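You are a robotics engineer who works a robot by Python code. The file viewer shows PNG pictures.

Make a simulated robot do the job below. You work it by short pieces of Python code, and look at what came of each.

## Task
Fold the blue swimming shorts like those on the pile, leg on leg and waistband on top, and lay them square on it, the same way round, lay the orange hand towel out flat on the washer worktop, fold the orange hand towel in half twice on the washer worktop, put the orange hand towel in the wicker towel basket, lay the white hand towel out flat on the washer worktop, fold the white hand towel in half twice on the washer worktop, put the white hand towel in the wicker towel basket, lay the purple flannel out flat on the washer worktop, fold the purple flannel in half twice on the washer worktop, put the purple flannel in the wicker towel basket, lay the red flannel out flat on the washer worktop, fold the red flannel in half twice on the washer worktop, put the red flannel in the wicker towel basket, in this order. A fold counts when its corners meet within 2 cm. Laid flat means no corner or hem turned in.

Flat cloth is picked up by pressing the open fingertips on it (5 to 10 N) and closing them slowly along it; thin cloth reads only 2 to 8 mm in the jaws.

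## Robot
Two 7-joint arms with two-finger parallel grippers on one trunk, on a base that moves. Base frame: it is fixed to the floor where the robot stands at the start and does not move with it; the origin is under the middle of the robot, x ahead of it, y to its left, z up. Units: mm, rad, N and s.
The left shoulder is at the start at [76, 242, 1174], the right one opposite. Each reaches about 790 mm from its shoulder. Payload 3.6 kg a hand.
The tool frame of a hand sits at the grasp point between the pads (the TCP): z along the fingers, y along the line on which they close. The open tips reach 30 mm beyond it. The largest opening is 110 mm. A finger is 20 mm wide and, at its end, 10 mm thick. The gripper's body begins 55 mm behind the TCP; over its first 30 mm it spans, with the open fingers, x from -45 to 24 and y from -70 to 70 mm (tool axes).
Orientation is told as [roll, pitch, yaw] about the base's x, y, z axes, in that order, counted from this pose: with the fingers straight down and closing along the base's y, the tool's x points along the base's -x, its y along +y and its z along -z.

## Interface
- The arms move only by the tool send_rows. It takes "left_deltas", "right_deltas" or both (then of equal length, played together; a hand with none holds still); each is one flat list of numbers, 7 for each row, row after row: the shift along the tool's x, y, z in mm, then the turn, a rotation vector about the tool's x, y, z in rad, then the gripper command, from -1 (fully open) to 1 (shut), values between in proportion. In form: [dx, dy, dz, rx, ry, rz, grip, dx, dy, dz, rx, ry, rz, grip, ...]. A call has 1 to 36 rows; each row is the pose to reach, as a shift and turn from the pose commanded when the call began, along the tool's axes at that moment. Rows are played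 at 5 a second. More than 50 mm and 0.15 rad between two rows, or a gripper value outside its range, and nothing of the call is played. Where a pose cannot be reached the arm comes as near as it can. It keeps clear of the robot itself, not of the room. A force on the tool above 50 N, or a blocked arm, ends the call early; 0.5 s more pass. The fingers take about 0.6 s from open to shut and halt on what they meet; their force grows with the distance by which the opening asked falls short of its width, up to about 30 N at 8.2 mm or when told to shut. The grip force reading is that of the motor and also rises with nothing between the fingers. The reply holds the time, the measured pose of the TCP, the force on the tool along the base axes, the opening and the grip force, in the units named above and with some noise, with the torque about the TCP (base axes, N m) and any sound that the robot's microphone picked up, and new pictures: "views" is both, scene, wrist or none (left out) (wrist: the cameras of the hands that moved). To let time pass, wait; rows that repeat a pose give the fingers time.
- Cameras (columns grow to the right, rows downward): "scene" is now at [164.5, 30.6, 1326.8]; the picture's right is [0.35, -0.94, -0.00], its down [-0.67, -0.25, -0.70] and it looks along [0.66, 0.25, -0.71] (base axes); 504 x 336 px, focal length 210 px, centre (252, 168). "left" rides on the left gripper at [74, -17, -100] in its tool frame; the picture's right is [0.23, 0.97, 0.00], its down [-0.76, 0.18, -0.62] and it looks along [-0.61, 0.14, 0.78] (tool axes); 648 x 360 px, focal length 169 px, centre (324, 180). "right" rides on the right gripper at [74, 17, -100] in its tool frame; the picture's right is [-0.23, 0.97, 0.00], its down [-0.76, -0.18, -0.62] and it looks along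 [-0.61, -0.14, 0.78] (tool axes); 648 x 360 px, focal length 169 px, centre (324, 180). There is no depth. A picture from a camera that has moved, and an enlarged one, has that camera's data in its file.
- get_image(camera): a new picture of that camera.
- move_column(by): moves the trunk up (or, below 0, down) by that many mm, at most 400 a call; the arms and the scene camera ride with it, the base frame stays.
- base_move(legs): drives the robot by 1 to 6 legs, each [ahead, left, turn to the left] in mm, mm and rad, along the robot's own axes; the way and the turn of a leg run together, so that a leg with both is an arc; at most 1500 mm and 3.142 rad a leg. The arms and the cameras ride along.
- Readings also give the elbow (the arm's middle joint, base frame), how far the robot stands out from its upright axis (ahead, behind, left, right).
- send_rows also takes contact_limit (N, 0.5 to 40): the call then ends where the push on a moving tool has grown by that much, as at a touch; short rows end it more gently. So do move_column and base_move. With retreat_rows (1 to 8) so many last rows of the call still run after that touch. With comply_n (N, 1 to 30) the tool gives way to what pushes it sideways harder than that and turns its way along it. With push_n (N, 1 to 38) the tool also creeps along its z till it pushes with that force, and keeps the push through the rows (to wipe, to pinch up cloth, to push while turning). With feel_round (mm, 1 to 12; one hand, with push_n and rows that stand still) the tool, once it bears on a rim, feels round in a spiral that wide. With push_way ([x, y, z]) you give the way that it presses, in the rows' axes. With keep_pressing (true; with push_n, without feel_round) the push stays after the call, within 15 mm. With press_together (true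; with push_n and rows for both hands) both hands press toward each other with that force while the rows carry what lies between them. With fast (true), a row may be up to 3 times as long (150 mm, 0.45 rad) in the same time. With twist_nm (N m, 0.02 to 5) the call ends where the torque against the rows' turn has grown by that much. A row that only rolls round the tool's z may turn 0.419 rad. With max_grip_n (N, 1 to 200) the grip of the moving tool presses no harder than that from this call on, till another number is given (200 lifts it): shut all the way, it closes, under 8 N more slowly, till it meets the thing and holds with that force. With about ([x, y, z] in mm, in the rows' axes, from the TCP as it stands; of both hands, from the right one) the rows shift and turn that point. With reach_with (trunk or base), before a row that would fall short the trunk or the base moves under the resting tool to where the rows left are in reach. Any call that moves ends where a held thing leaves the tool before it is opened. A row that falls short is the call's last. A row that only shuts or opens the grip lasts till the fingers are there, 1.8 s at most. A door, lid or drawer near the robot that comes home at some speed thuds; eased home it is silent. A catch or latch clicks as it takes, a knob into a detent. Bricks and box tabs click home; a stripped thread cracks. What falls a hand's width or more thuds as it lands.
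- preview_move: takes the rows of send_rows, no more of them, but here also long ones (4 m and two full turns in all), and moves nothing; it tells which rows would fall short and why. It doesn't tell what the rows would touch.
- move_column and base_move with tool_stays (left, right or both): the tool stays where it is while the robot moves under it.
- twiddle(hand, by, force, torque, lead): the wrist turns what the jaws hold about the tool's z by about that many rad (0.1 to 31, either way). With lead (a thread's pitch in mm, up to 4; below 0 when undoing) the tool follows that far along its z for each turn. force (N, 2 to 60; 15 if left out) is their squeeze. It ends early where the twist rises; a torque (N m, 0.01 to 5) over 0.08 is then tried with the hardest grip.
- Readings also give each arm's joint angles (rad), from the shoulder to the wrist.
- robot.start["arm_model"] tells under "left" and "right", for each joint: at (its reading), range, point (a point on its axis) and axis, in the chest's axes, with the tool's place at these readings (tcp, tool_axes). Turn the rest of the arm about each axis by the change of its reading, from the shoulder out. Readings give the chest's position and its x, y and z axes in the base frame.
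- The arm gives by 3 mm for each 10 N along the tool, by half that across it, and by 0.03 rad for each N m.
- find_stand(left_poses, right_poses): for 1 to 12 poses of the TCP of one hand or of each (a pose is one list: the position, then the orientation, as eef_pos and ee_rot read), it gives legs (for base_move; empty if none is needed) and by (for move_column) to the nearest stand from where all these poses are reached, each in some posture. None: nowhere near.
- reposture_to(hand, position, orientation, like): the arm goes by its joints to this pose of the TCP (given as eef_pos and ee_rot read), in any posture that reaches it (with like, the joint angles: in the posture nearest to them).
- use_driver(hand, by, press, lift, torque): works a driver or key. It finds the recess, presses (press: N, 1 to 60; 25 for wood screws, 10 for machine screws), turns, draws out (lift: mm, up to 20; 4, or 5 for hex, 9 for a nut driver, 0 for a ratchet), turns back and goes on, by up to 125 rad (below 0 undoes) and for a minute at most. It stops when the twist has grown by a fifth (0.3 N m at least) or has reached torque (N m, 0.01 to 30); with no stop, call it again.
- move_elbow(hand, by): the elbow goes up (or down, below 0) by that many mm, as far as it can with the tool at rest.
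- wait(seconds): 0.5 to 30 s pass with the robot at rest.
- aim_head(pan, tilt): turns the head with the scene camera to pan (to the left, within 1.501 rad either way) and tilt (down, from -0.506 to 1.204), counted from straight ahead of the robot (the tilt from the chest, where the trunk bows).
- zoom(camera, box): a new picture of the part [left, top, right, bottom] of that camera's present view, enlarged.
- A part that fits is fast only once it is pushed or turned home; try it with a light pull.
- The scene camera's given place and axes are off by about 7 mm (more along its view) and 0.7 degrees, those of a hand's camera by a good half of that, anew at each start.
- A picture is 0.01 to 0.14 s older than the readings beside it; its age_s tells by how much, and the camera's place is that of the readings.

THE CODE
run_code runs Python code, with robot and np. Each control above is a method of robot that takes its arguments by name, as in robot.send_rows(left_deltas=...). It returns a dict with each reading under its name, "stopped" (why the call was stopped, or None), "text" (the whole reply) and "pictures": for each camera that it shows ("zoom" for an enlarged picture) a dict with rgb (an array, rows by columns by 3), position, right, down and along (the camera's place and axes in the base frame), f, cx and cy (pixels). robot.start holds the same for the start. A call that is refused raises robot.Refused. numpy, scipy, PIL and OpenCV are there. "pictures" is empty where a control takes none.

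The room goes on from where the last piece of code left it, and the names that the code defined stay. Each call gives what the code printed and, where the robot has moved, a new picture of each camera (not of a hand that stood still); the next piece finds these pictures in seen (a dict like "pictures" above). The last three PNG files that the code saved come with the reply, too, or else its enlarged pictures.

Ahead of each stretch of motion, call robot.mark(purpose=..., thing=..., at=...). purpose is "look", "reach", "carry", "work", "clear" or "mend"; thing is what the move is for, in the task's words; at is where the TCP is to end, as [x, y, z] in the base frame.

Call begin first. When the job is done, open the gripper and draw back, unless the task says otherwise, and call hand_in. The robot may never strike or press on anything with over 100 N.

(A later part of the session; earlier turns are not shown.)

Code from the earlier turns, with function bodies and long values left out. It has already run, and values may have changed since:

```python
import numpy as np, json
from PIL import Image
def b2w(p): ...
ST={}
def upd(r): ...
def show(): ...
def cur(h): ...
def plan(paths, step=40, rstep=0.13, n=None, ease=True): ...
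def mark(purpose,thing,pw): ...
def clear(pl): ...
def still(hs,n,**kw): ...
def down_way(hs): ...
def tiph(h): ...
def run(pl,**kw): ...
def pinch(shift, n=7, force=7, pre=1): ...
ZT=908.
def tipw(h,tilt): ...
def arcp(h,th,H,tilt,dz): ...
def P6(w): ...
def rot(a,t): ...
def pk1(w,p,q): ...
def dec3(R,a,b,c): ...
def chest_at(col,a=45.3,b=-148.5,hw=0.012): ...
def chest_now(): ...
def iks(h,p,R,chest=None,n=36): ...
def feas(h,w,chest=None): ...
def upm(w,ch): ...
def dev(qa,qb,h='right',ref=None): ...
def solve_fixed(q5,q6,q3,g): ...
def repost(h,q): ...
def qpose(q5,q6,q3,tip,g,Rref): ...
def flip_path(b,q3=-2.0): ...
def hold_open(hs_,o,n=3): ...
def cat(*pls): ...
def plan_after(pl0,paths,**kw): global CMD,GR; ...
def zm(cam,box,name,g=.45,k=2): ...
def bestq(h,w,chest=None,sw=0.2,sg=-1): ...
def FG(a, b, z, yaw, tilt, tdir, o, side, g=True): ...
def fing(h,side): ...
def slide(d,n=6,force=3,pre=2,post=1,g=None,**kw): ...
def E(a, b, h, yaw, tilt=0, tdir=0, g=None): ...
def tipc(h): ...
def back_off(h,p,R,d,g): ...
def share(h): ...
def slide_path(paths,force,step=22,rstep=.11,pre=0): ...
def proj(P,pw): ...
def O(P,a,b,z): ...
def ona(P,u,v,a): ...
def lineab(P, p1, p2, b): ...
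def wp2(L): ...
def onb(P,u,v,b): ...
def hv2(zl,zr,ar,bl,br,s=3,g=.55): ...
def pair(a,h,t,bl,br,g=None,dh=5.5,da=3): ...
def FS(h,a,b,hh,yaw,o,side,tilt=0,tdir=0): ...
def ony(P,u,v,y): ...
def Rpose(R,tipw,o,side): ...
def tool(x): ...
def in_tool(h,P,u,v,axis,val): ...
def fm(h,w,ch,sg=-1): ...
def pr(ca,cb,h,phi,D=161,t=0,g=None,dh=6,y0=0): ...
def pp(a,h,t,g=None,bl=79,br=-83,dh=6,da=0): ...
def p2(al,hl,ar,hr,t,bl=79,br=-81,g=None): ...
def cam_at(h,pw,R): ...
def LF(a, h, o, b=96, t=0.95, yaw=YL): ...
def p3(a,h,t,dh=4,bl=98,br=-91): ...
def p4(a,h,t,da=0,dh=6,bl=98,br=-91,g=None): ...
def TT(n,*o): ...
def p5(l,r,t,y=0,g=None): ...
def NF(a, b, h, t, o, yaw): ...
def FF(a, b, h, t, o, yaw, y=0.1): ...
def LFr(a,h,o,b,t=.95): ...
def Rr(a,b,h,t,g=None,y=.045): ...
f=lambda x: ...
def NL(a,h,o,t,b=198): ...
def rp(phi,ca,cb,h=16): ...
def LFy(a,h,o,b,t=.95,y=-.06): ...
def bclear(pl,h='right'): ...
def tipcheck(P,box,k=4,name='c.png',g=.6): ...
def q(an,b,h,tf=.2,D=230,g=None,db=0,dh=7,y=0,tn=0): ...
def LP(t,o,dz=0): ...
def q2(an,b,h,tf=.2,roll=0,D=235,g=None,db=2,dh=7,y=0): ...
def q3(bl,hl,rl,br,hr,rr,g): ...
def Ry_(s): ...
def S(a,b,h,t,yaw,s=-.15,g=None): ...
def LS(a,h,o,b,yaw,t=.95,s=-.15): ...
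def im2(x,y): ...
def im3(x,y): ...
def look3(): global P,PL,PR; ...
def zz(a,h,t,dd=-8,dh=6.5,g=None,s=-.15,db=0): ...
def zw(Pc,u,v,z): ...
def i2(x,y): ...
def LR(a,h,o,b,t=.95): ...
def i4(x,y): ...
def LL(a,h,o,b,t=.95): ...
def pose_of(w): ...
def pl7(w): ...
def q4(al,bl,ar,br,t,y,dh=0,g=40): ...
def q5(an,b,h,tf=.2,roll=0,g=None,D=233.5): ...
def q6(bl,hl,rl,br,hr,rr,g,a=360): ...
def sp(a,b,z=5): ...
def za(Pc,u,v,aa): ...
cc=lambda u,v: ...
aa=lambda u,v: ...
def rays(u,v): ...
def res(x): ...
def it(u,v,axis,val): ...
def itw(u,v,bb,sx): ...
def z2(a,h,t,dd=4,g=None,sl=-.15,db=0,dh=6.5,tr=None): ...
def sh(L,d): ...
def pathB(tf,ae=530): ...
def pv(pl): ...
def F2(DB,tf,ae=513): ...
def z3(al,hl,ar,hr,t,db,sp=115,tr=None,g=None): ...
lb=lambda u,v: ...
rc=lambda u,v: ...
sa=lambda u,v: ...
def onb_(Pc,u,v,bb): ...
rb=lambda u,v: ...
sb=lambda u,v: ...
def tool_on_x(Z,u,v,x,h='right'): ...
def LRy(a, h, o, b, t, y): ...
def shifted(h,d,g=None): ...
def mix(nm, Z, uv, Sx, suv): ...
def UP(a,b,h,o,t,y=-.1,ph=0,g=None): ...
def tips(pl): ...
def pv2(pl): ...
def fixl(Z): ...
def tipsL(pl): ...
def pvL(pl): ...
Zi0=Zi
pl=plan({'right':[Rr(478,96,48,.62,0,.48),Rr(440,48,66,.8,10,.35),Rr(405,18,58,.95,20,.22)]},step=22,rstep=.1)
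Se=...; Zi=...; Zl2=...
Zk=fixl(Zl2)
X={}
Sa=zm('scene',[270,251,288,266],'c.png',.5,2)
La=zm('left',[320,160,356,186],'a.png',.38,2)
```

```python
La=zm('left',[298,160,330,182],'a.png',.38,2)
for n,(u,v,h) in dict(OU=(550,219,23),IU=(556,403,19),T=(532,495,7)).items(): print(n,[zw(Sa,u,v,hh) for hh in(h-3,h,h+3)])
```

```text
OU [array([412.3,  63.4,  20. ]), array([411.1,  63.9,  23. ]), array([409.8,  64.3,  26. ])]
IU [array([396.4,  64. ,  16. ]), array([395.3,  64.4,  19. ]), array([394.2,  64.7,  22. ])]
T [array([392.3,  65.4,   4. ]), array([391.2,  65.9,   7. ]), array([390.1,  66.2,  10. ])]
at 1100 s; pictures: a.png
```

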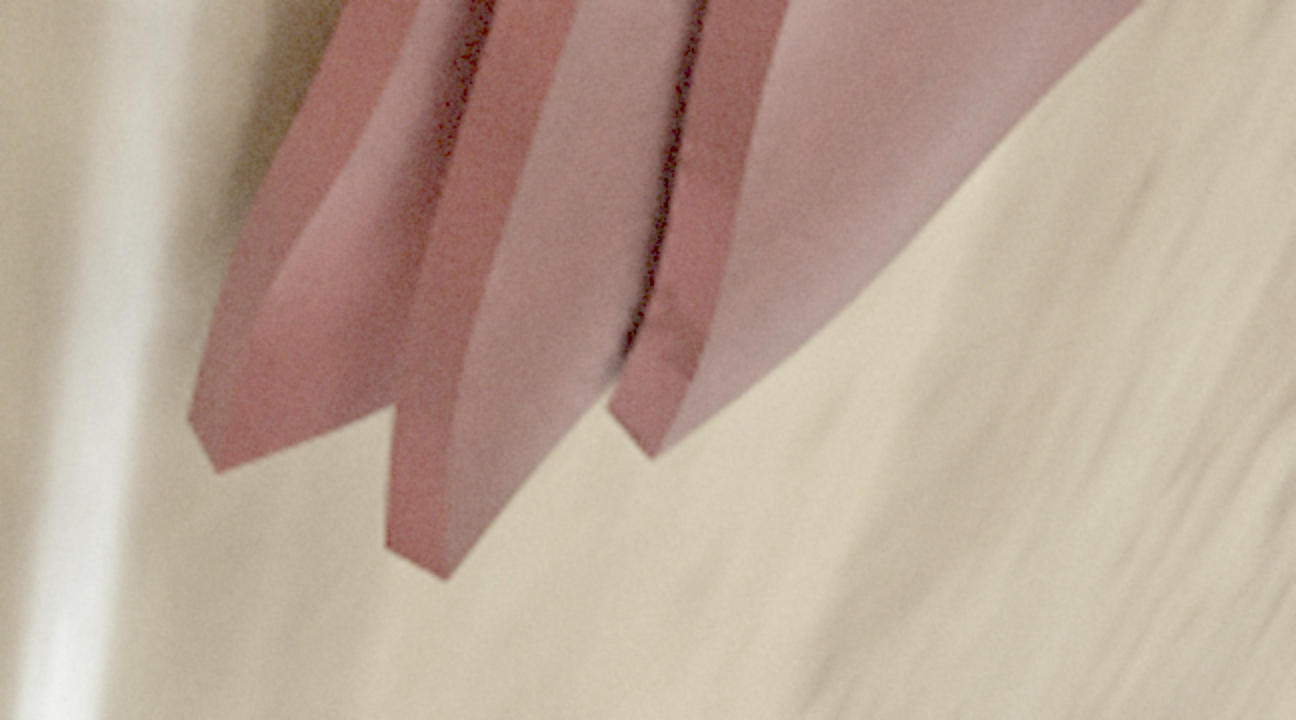

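```python
Lk=fixl(La)
X['OU']=TT('OU',(Lk,631,433),(Sa,550,219));X['IU']=TT('IU',(Lk,416,564),(Sa,556,403));X['T']=TT('T',(Lk,204,445),(Sa,532,492))
TT('T top',(Lk,219,472),(Sa,532,495));TT('OU top',(Lk,653,459),(Sa,550,212))
for a_,b_ in(('OU','T'),('OU','IU'),('IU','T')): print(a_,b_,np.hypot(*(X[a_]-X[b_])[:2]).round(1),np.linalg.norm(X[a_]-X[b_]).round(1))
```

```text
OU [408.2  62.9  23.1] [2.8 2.8]
IU [391.8  63.7  20.7] [2.9 2.9]
T [388.1  64.9   7.1] [3.3 3.3]
T top [387.2  65.1   9. ] [3.2 3.2]
OU top [407.9  63.1  25.3] [2.9 2.9]
OU T 20.2 25.8
OU IU 16.4 16.6
IU T 3.9 14.1
at 1100 s; pictures: none, as the robot has not moved
```

```python
print(zw(Se,642,93,18),zw(Se,651,133,15))
for n,(u,v) in dict(apex=(408,150),apex2=(385,160),top=(374,195),top2=(400,232),top3=(470,290),top4=(560,350),inner=(425,166),innertop=(412,200)).items(): print(n,onb_(Zi,u,v,61),onb_(Zi,u,v,66))
Zj=zm('right',[285,118,345,168],'b.png',.4,2)
```

```text
[539.6  64.7  18. ] [526.9  62.7  15. ]
apex [542.2  61.   15.3] [550.5  66.   11.6]
apex2 [542.5  61.   22.1] [550.8  66.   18.6]
top [530.3  61.   32.3] [538.2  66.   29.2]
top2 [511.8  61.   35.7] [519.1  66.   32.7]
top3 [481.4  61.   35.8] [487.6  66.   32.8]
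top4 [451.6  61.   33.2] [456.7  66.   30.1]
inner [532.3  61.   16.2] [540.3  66.   12.5]
innertop [521.4  61.   26.6] [529.   66.   23.3]
at 1100 s; pictures: b.png
```

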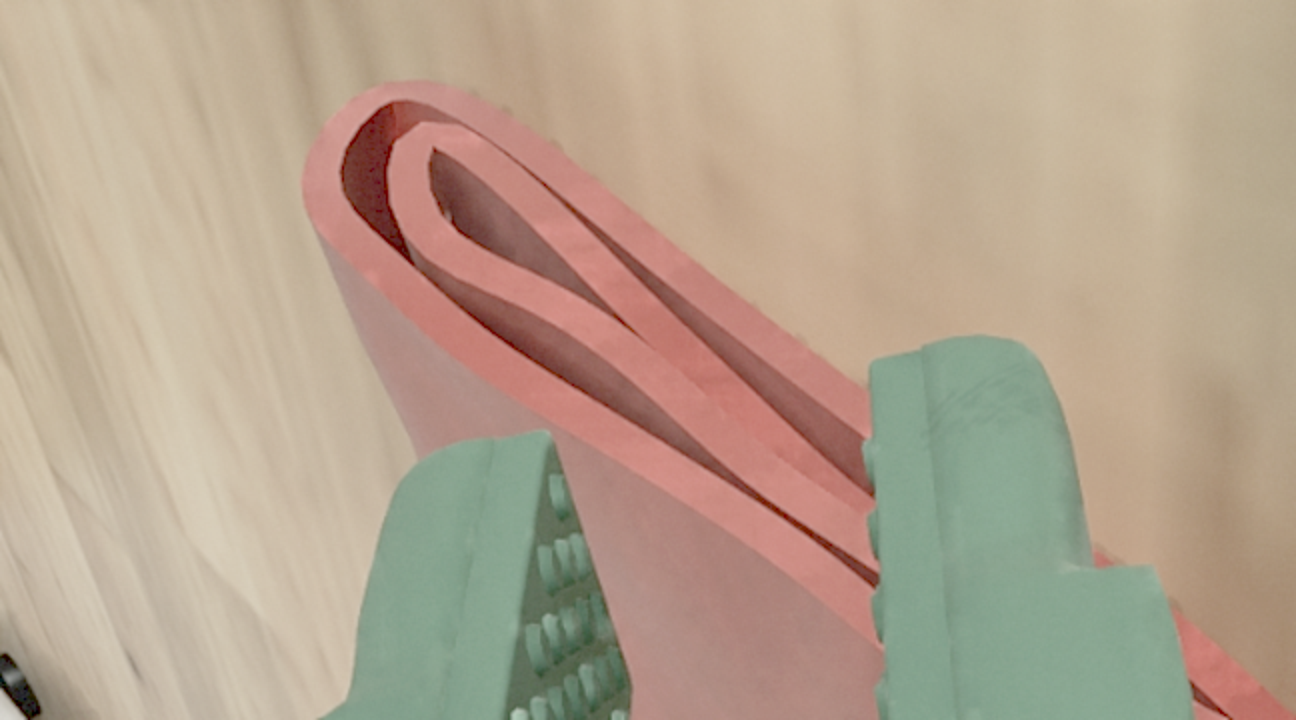

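```python
mark('work','red flannel',np.array([508,68,ZT+52]))
wr=[Rr(470,56,72,.75,6,.18),Rr(527,75,58,.62,0,.12),Rr(531,76,42,.6,0,.12),Rr(523,76,27,.6,0,.12)]
pl=plan({'right':wr},step=20,rstep=.1)
pl['right']+=[pl['right'][-1]]
if pv2(pl):
    r=run(pl);print(b2w(ST['right_ft_force']).round(1),tipc('right'))
    Zj=zm('right',[275,95,445,215],'b.png',.4,2)
    La=zm('left',[298,160,330,182],'a.png',.38,2)
```

```text
12 rows: every row is in reach | clearances {}
[1.2 0.1 1.4] [523.7  76.   26.3]
at 1103 s; pictures: scene, right, b.png, a.png
```

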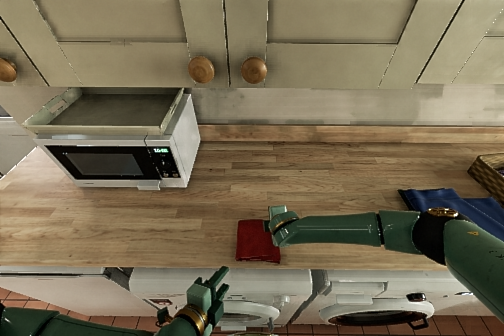

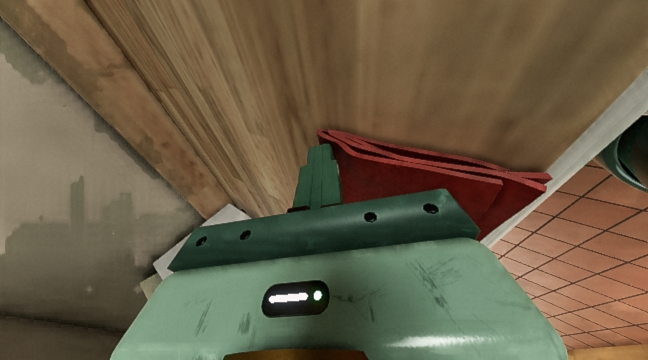

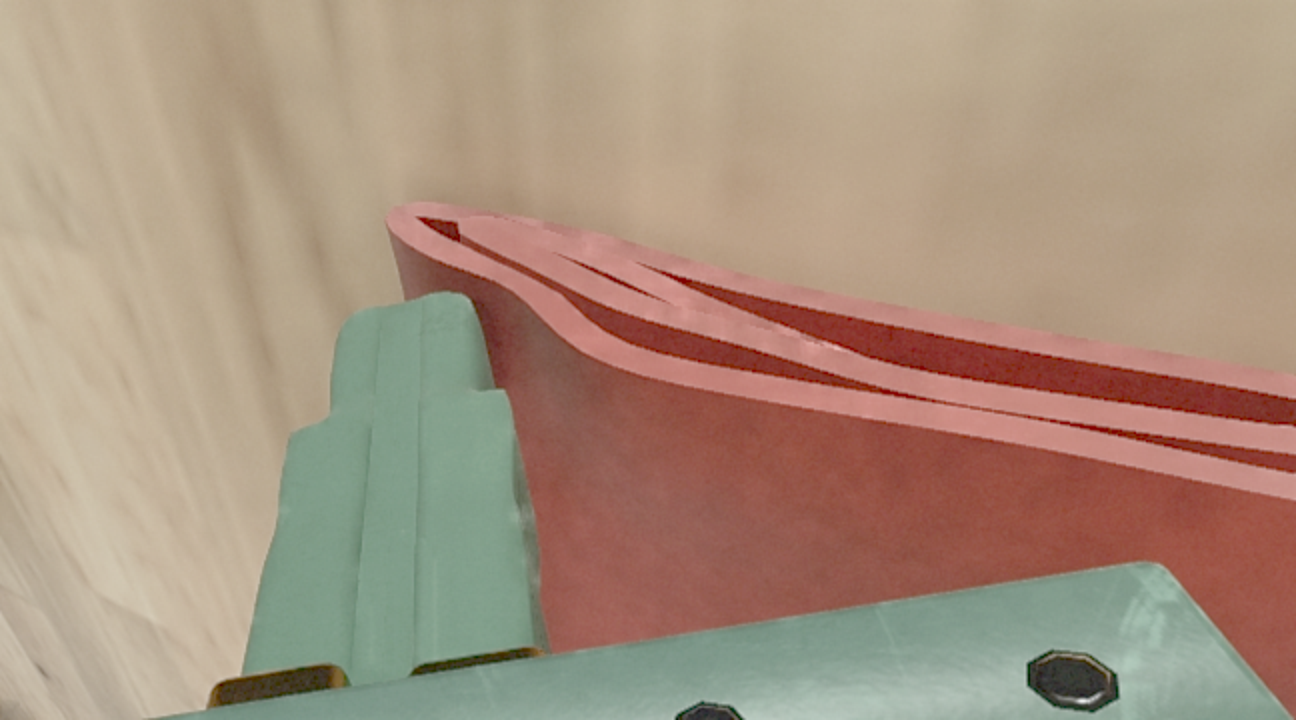

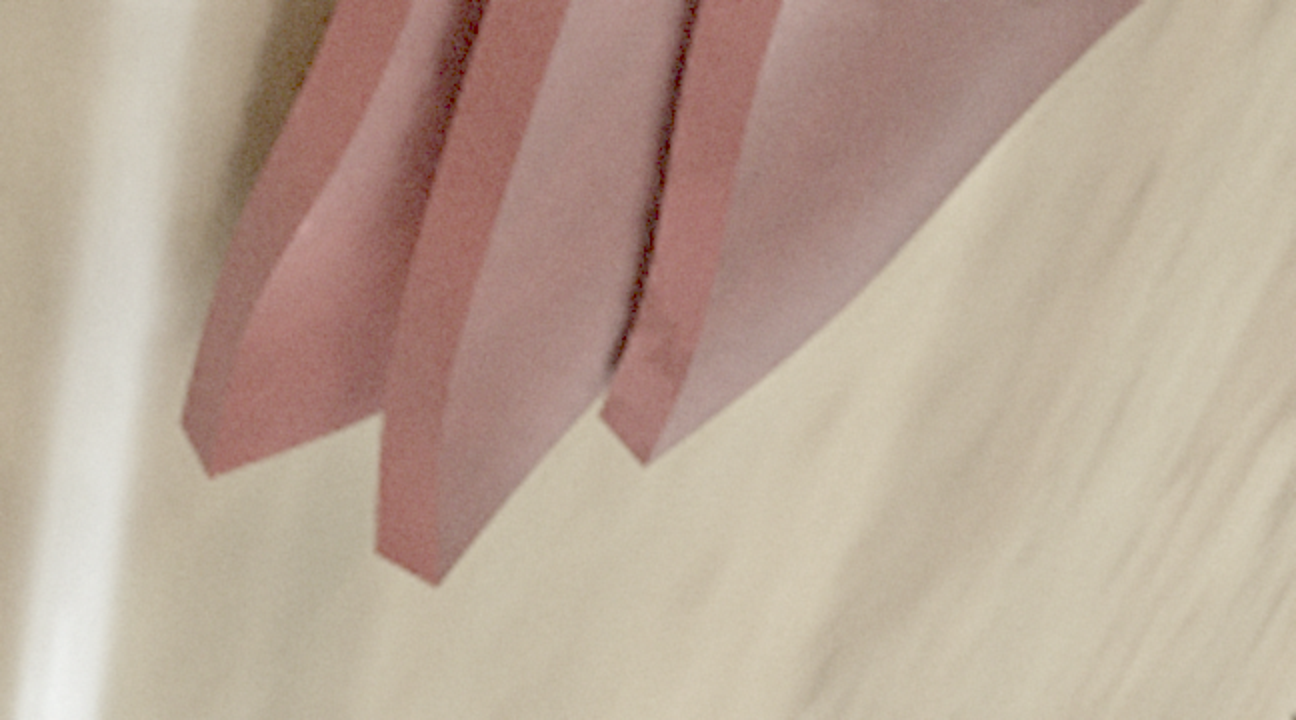

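```python
mark('work','red flannel',np.array([398,118,ZT+50]))
wr=[Rr(520,80,48,.6,0,.11),Rr(482,110,50,.58,0,.06),Rr(464,120,30,.55,0,.04)]
pl=plan({'right':wr},step=18,rstep=.1)
if pv2(pl):
    r=run(pl)
    pl=plan({'right':[Rr(464,120,25,.55,0,.04)]},n=2,ease=False);pl['right']+=[pl['right'][-1]]*5
    r=run(pl,push_n=4,push_way=down_way(['right']));print(b2w(ST['right_ft_force']).round(1),tipc('right'))
    h0=tipc('right')[2]
    r=slide_path({'right':[Rr(418,120,h0,.55,0,.04)]},4,step=9,pre=1)
    show();print(tipc('right'))
    Se=zm('scene',[226,220,302,290],'c.png',.5,2)
    Zi=zm('right',[270,55,470,215],'b.png',.4,2)
    Zl2=zm('left',[260,80,400,200],'a.png',.38,2)
```

```text
7 rows: every row is in reach | clearances {'hands': 76}
[ 0.8 -0.7  3.3] [465.2 119.9  24. ]
8 rows: every row is in reach
t 1108.2 stopped None base [4.69850e+01 1.49909e+02 1.00000e-03] chest [  55.  150. 1426.] pitch 0.017 travel [-539.0, 224.0]
left [308.3 233.3 985.6] z [ 0.75 -0.39 -0.53] y [0.58 0.   0.81] F [ 0.3 -0.2  0.1] open 42.8 gf 0.1 elb [ 185.  574. 1196.] q [0.497, 0.712, -1.829, 2.058, -0.391, -1.311, 0.702]
right [403.2 119.6 956.9] z [ 0.52  0.01 -0.85] y [-0.85 -0.03 -0.52] F [ 2.5 -0.1  3.9] open 0.0 gf 23.8 elb [ 292. -158. 1209.] q [0.819, 0.307, -1.763, 1.724, 0.682, -1.634, 0.611]
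[418.9 120.1  23.3]
at 1108 s; pictures: scene, right, c.png, b.png, a.png
```

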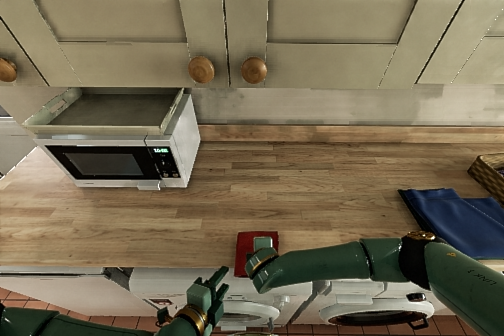

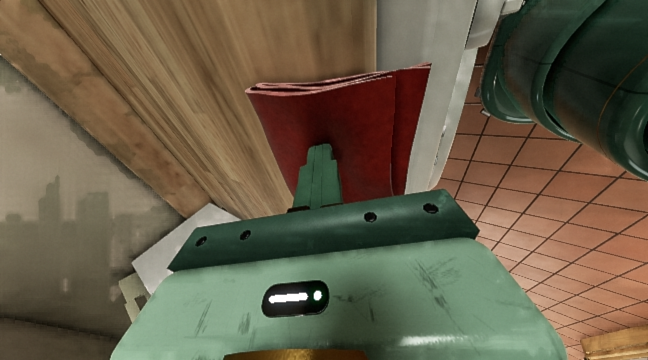

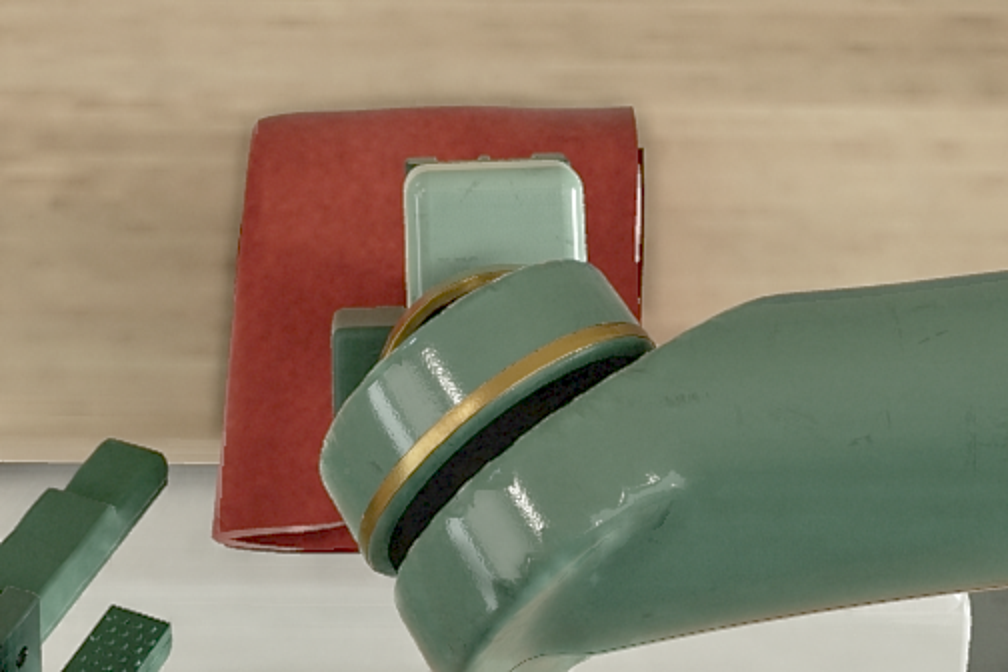

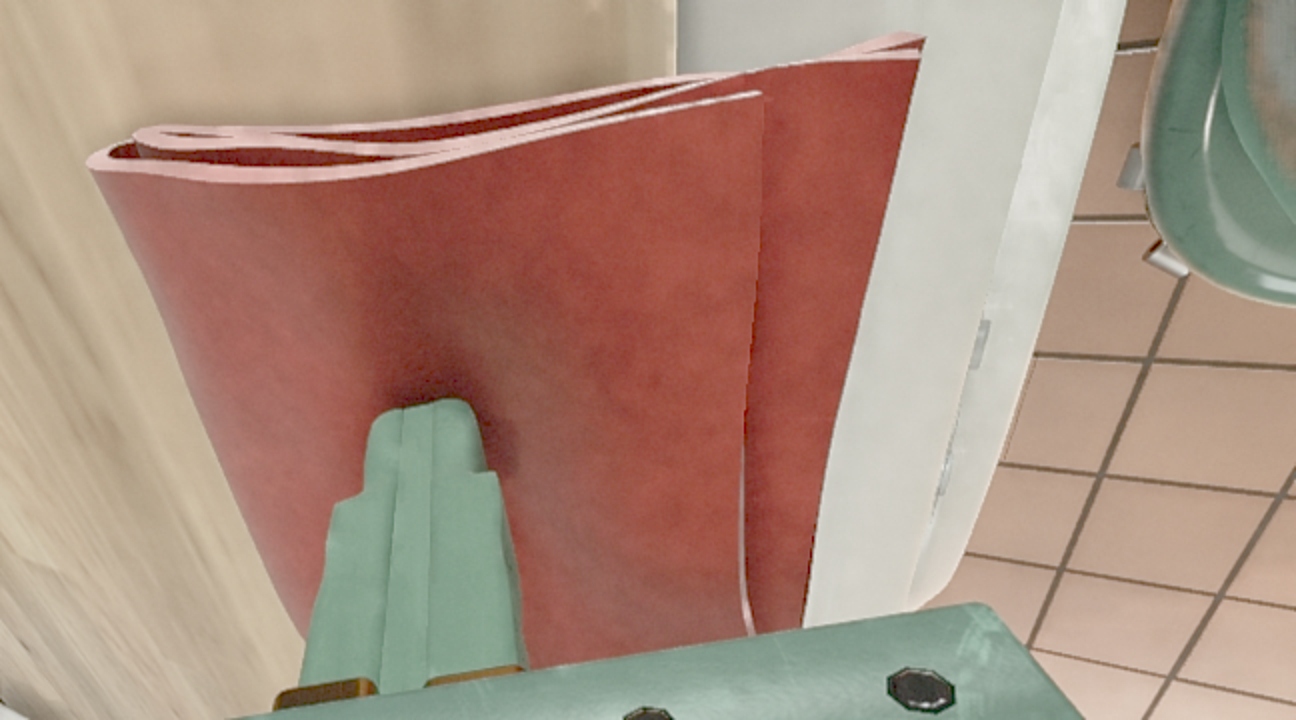

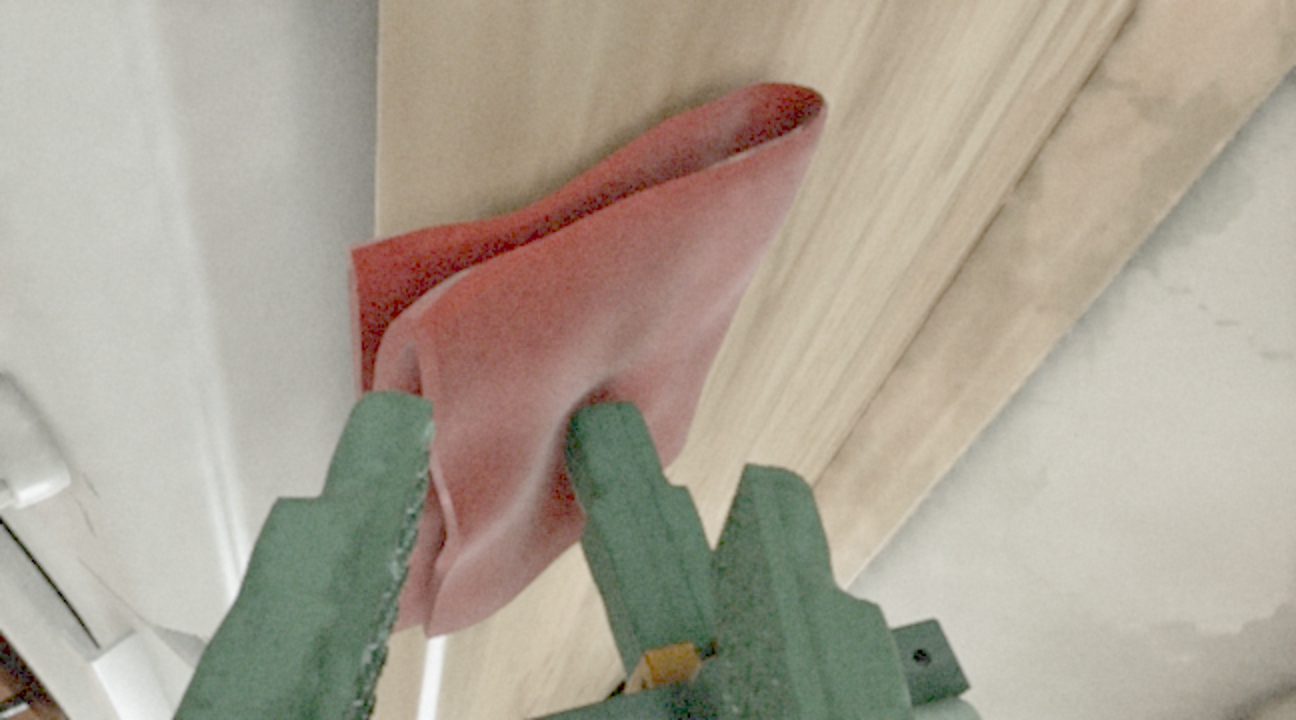

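```python
for n,(u,v,h) in dict(OU=(762,93,25),IU=(920,55,15),T=(925,37,-5),OUmid=(745,400,30),IUmid=(835,420,15)).items(): print(n,[zw(Zi,u,v,hh) for hh in(h-6,h,h+6)])
mark('reach','red flannel',np.array([325,92,ZT+30]))
wr=[Rr(412,118,52,.58,6,.04),Rr(362,104,62,.8,40,.02),LRy(322,6,62,92,.98,0),LRy(326,-24,74,90,1.0,0)]
pl=plan({'right':wr},step=20,rstep=.1)
tips(pl)
if pv2(pl):
    r=run(pl);show()
    Se=zm('scene',[232,220,302,290],'c.png',.5,2)
    Zi=zm('right',[250,95,400,215],'b.png',.4,2)
    Zl2=zm('left',[260,80,400,200],'a.png',.38,2)
```

```text
OU [array([364.7,  64.8,  19. ]), array([363.3,  63.6,  25. ]), array([361.8,  62.4,  31. ])]
IU [array([349.8,  64.7,   9. ]), array([349.2,  63.6,  15. ]), array([348.8,  62.6,  21. ])]
T [array([351.2,  66.3, -11. ]), array([350.7,  65.3,  -5. ]), array([350.3,  64.3,   1. ])]
OUmid [array([363.4, 102.4,  24. ]), array([362.,  99.,  30.]), array([360.7,  95.5,  36. ])]
IUmid [array([353.2, 113.3,   9. ]), array([352.5, 109.7,  15. ]), array([351.8, 106.1,  21. ])]
low [417. 120.  37.] up [419. 120.  38.] 2
low [410. 118.  50.] up [415. 118.  54.] 6
low [394. 115.  51.] up [407. 115.  61.] 17
low [371. 110.  50.] up [392. 110.  69.] 27
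low [350. 104.  48.] up [377. 105.  75.] 38
low [336.  99.  39.] up [367.  99.  75.] 48
low [324.  93.  19.] up [358.  93.  64.] 56
low [322.  92.  -1.] up [358.  92.  53.] 65
low [324.  91. -16.] up [362.  91.  43.] 71
low [326.  90. -24.] up [366.  90.  38.] 74
10 rows: every row is in reach | clearances {'hands': 58}
t 1110.7 stopped None base [4.69850e+01 1.49909e+02 1.00000e-03] chest [  55.  150. 1426.] pitch 0.017 travel [-539.0, 224.0]
left [308.3 233.2 985.7] z [ 0.75 -0.39 -0.53] y [0.58 0.   0.81] F [ 0.3 -0.2  0.1] open 42.8 gf 0.2 elb [ 185.  574. 1196.] q [0.497, 0.712, -1.829, 2.058, -0.391, -1.311, 0.702]
right [320.2  89.3 931. ] z [ 0.84  0.   -0.54] y [-0.54 -0.   -0.84] F [ 0.7 -0.   0.2] open 74.5 gf 0.1 elb [ 225. -164. 1160.] q [0.567, 0.319, -1.997, 1.707, 0.106, -1.962, 1.093]
at 1111 s; pictures: scene, right, c.png, b.png, a.png
```

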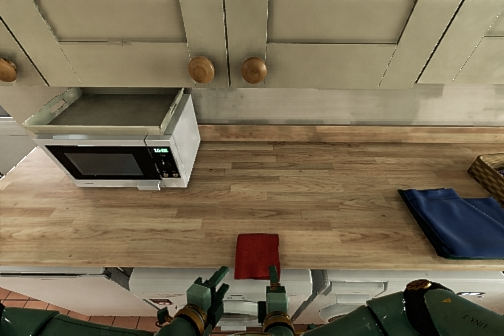

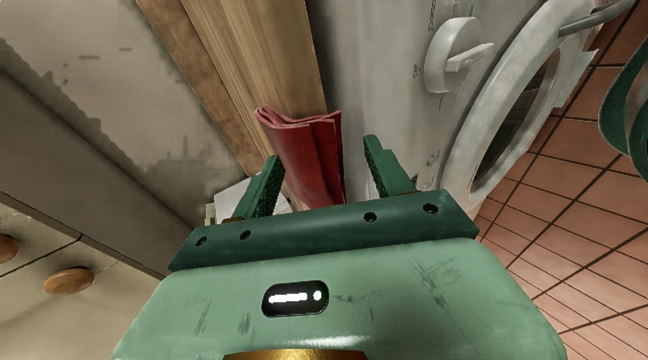

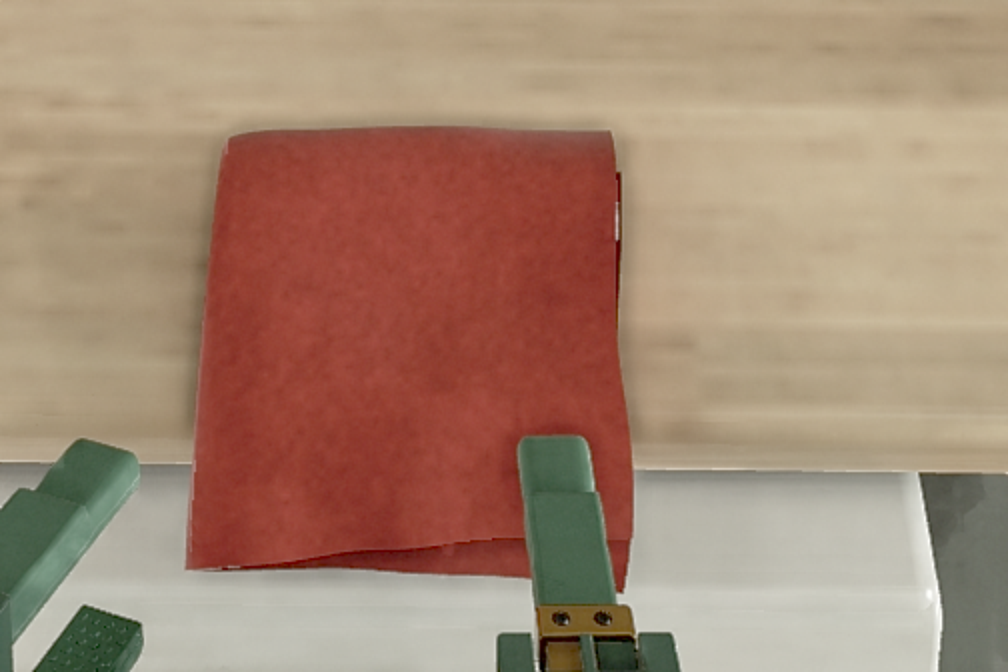

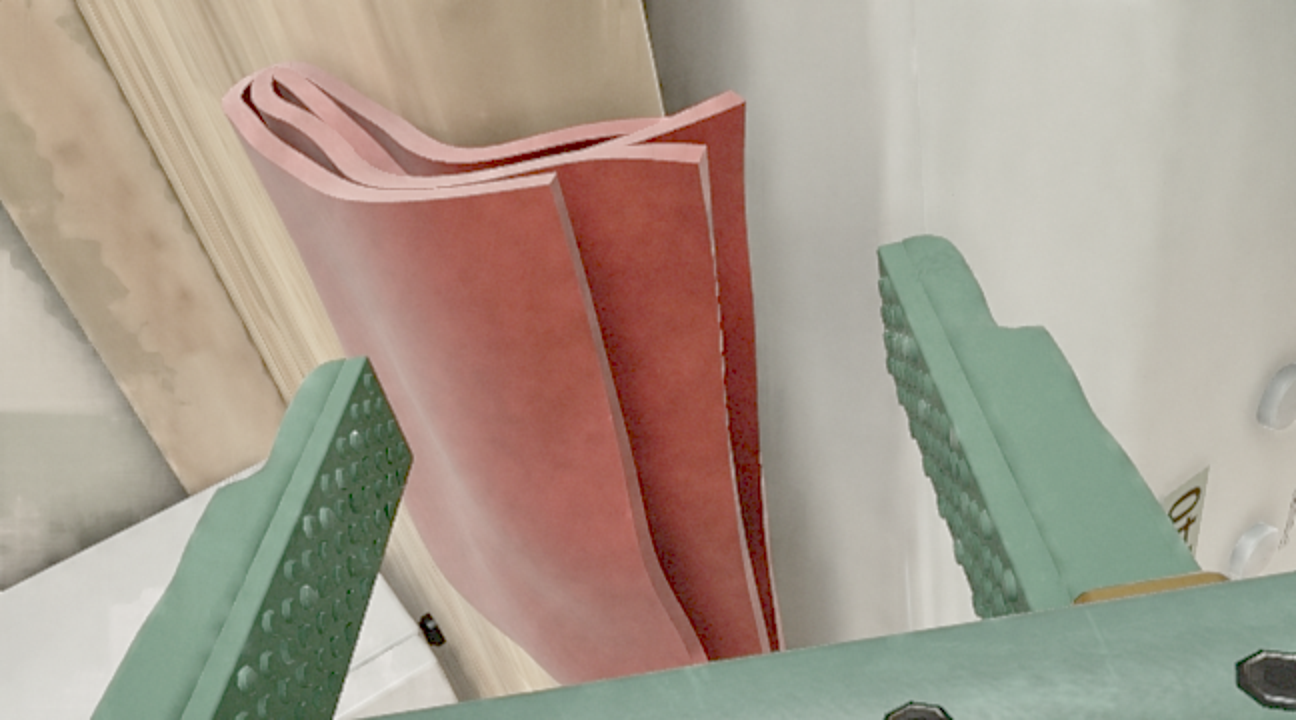

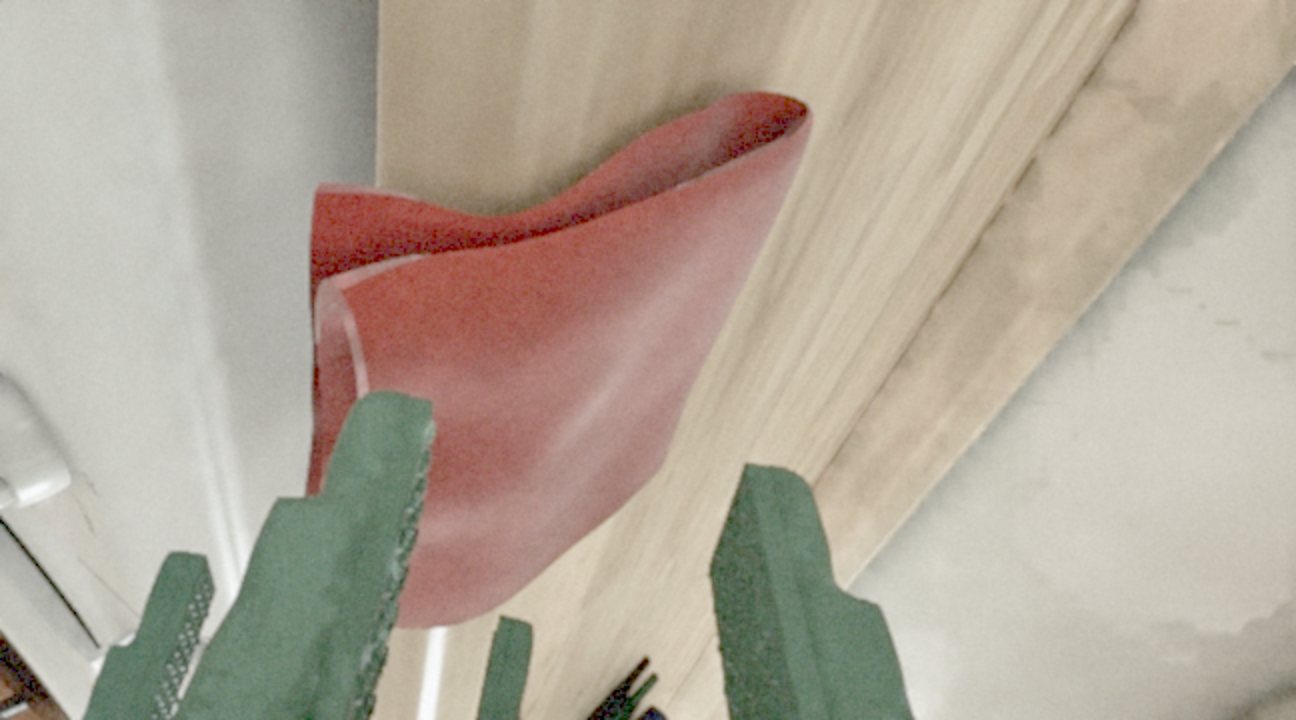

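```python
import time
show()
print(tipc('right'),fing('right',1)-[0,0,ZT],fing('right',-1)-[0,0,ZT])
Se=zm('scene',[226,220,302,290],'s.png')
Zi=zm('right',[250,95,400,215],'r.png')
Image.fromarray(robot.get_image(camera='right')['pictures']['right']['rgb']).save('rf.png')
```

```text
t 1110.7 stopped None base [4.69850e+01 1.49909e+02 1.00000e-03] chest [  55.  150. 1426.] pitch 0.017 travel [-539.0, 224.0]
left [308.3 233.2 985.7] z [ 0.75 -0.39 -0.53] y [0.58 0.   0.81] F [ 0.3 -0.2  0.1] open 42.8 gf 0.2 elb [ 185.  574. 1196.] q [0.497, 0.712, -1.829, 2.058, -0.391, -1.311, 0.702]
right [320.2  89.3 931. ] z [ 0.84  0.   -0.54] y [-0.54 -0.   -0.84] F [ 0.7 -0.   0.2] open 74.5 gf 0.1 elb [ 225. -164. 1160.] q [0.567, 0.319, -1.997, 1.707, 0.106, -1.962, 1.093]
[345.3  89.4   6.7] [325.1  89.3 -24.6] [365.6  89.4  37.9]
at 1111 s; pictures: s.png, r.png, rf.png
```

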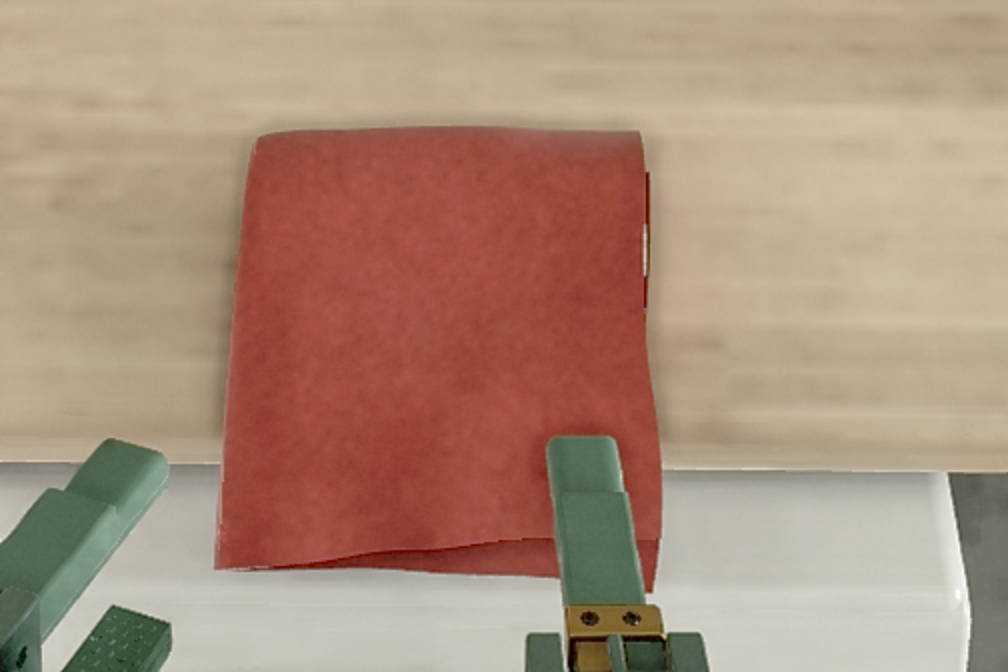

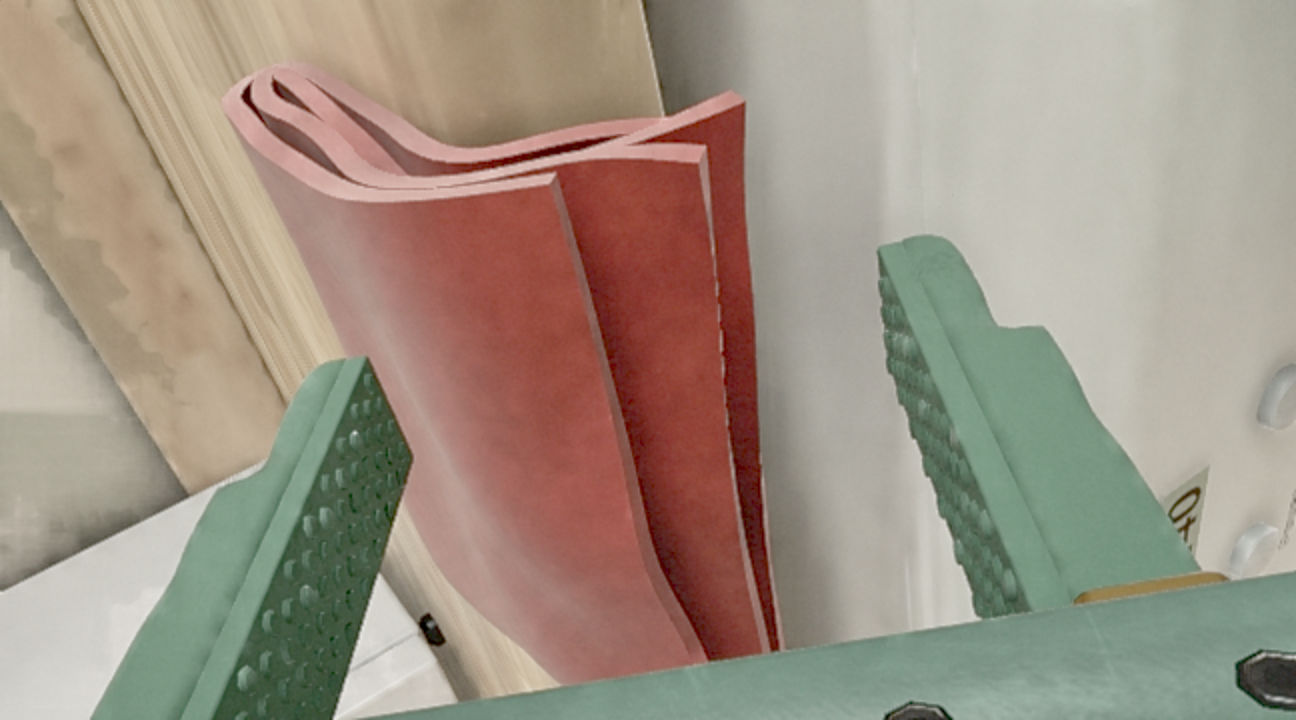

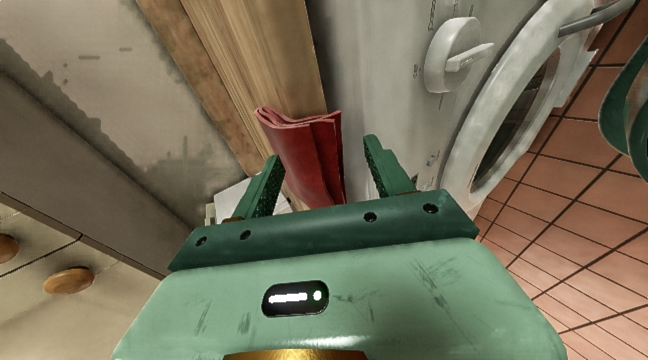

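```python
TT('OU',(Zi,553,180),(Se,659,540))
TT('IU',(Zi,703,152),(Se,653,591))
for n,uv in dict(OU=(553,180),IU=(703,152),T=(738,97),B=(665,122),OUm=(400,195),OUk=(350,190),Bk=(470,152),fold=(235,90)).items():
    print(n,[onb_(Zi,*uv,b) for b in (62,65,68)])
```

```text
OU [356.5  65.7   6.3] [2.8 2.8]
IU [347.5  67.1 -12.8] [2.3 2.3]
OU [array([354.5,  62. ,   8.3]), array([362.5,  65. ,   4.9]), array([370.5,  68. ,   1.4])]
IU [array([341.2,  62. ,  -7.6]), array([348.4,  65. , -12.1]), array([355.6,  68. , -16.6])]
T [array([353.7,  62. , -23. ]), array([361.7,  65. , -28.5]), array([369.7,  68. , -33.9])]
B [array([356.7,  62. , -12. ]), array([364.9,  65. , -16.8]), array([373.1,  68. , -21.5])]
OUm [array([374.3,  62. ,  23.7]), array([383.7,  65. ,  21.2]), array([393. ,  68. ,  18.7])]
OUk [array([385.9,  62. ,  27.6]), array([395.9,  65. ,  25.4]), array([405.9,  68. ,  23.1])]
Bk [array([379.5,  62. ,   9.5]), array([389.2,  65. ,   6.1]), array([398.8,  68. ,   2.7])]
fold [array([487.1,  62. ,  20.5]), array([503.6,  65. ,  17.8]), array([520.1,  68. ,  15.1])]
at 1111 s; pictures: none, as the robot has not moved
```

```python
b=92
wp=[LR(338,-34,84,b,1.12),LR(358,-39,88,b,1.25),LR(379,-37,88,b,1.27),LR(380,-27,80,b,1.22),LR(379,-15,68,b,1.14),LR(377,-3,56,b,1.06),LR(375,8,45,b,1.0),LR(374,14,38,b,.97)]
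pl=plan({'right':wp},step=11,rstep=.07)
tips(pl)
if pv2(pl):
    mark('reach','red flannel',wp[-1]['p'])
    run(pl)
show()
Se=zm('scene',[226,220,302,290],'s.png')
Zi=zm('right',[250,95,400,215],'r.png')
```

```text
low [329.  91. -27.] up [368.  91.  39.] 77
low [336.  92. -33.] up [373.  92.  41.] 82
low [344.  92. -36.] up [378.  92.  42.] 85
low [354.  92. -39.] up [384.  92.  44.] 87
low [365.  92. -39.] up [393.  92.  45.] 88
low [377.  92. -38.] up [403.  92.  46.] 88
low [380.  92. -29.] up [407.  92.  48.] 81
low [379.  92. -19.] up [408.  92.  47.] 72
low [378.  92.  -9.] up [406.  92.  46.] 62
low [376.  92.   1.] up [403.  92.  46.] 52
low [375.  92.  10.] up [398.  92.  46.] 43
low [374.  92.  14.] up [395.  92.  45.] 38
12 rows: every row is in reach | clearances {'hands': 68}
t 1113.4 stopped None base [4.69850e+01 1.49909e+02 1.00000e-03] chest [  56.  150. 1425.] pitch 0.018 travel [-539.0, 224.0]
left [308.4 233.3 985.6] z [ 0.75 -0.39 -0.53] y [0.58 0.   0.81] F [ 0.3 -0.2  0. ] open 42.8 gf 0.0 elb [ 185.  575. 1196.] q [0.497, 0.712, -1.827, 2.061, -0.389, -1.312, 0.7]
right [359.3  92.  954.5] z [ 0.82  0.01 -0.57] y [-0.57 -0.   -0.82] F [ 0.8 -0.1  0.3] open 38.0 gf 0.0 elb [ 250. -172. 1177.] q [0.665, 0.346, -1.948, 1.773, 0.185, -1.902, 1.002]
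at 1113 s; pictures: scene, right, s.png, r.png
```

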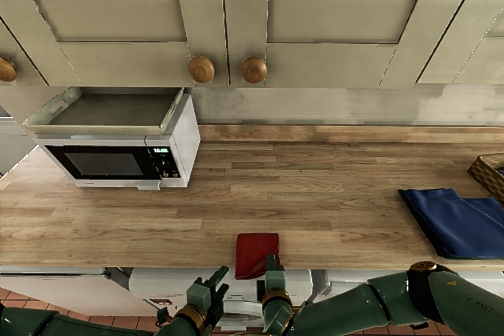

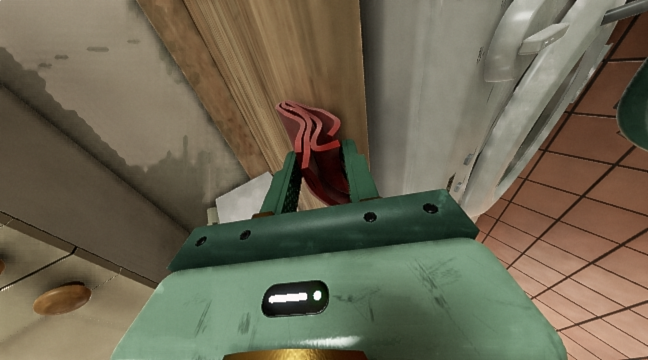

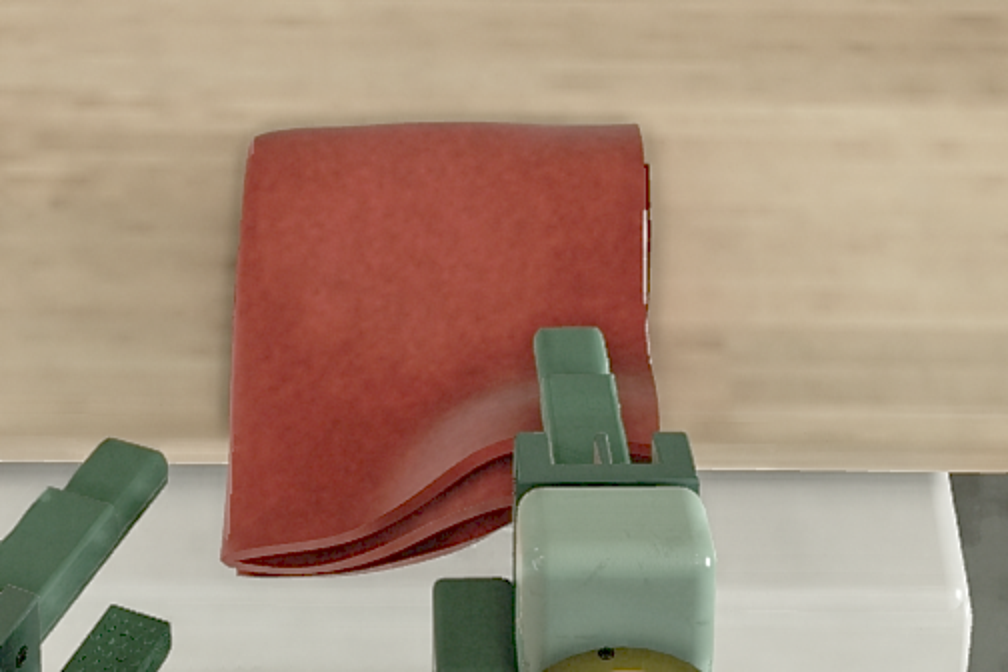

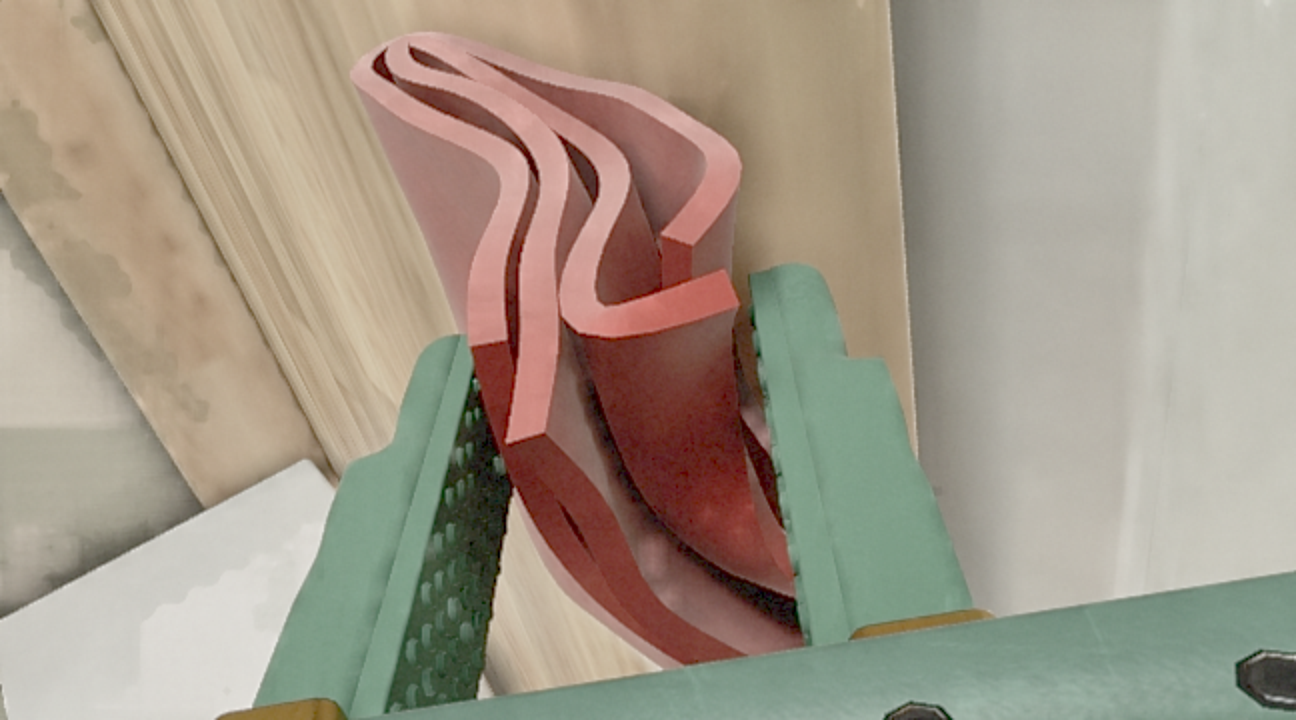

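```python
TT('OU',(Zi,488,342),(Se,655,430))
for n,uv in dict(OU=(488,342),IU=(527,435),Tk=(590,320),T=(731,288),B=(678,240),Bk=(725,165),Tk2=(615,170),IUk=(552,170),OUk=(513,170),fold=(370,50)).items():
    print(n,[tool_on_x(Zi,*uv,x) for x in (24,27,30)],onb_(Zi,*uv,64))
print('pad tip low',tool_on_x(Zi,752,275,10),'up',tool_on_x(Zi,467,335,10))
Zl=zm('left',[230,60,420,220],'l.png')
```

```text
OU [371.3  71.7  54.4] [1.3 1.3]
OU [array([ 24. , -12.4,   0.4]), array([ 27. , -10.7,  -5.5]), array([ 30. ,  -8.9, -11.4])] [359.1  64.   59. ]
IU [array([ 24. ,  -6. , -19.9]), array([ 27. ,  -4.7, -24.6]), array([ 30. ,  -3.3, -29.4])] [340.6  64.   64.7]
Tk [array([24. , -0.7,  0.5]), array([27. ,  0.3, -5.4]), array([ 30. ,   1.4, -11.4])] [353.1  64.   50.1]
T [array([24. , 14.9,  1. ]), array([27., 15., -5.]), array([ 30. ,  15.1, -11. ])] [345.3  64.   38. ]
B [array([24. ,  9.6, 16.2]), array([27. , 10. ,  9.3]), array([30. , 10.4,  2.4])] [359.4  64.   34.2]
Bk [array([24. , 16.6, 36.8]), array([27. , 16.6, 28.7]), array([30. , 16.6, 20.6])] [371.   64.   18.3]
Tk2 [array([24. ,  1.2, 44.6]), array([27. ,  2.1, 36. ]), array([30. ,  3.1, 27.4])] [384.7  64.   26. ]
IUk [array([24. , -8.6, 50.7]), array([27. , -7.1, 41.8]), array([30. , -5.6, 32.8])] [394.2  64.   30.2]
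OUk [array([ 24. , -15.1,  54.8]), array([ 27. , -13.2,  45.6]), array([ 30. , -11.3,  36.4])] [400.6  64.   33.1]
fold [array([ 24. , -63.2, 166.3]), array([ 27. , -58.5, 150.5]), array([ 30. , -53.7, 134.7])] [505.1  64.   12.8]
pad tip low [10.  17.5 31.4] up [ 10.  -24.2  31.7]
at 1113 s; pictures: l.png
```

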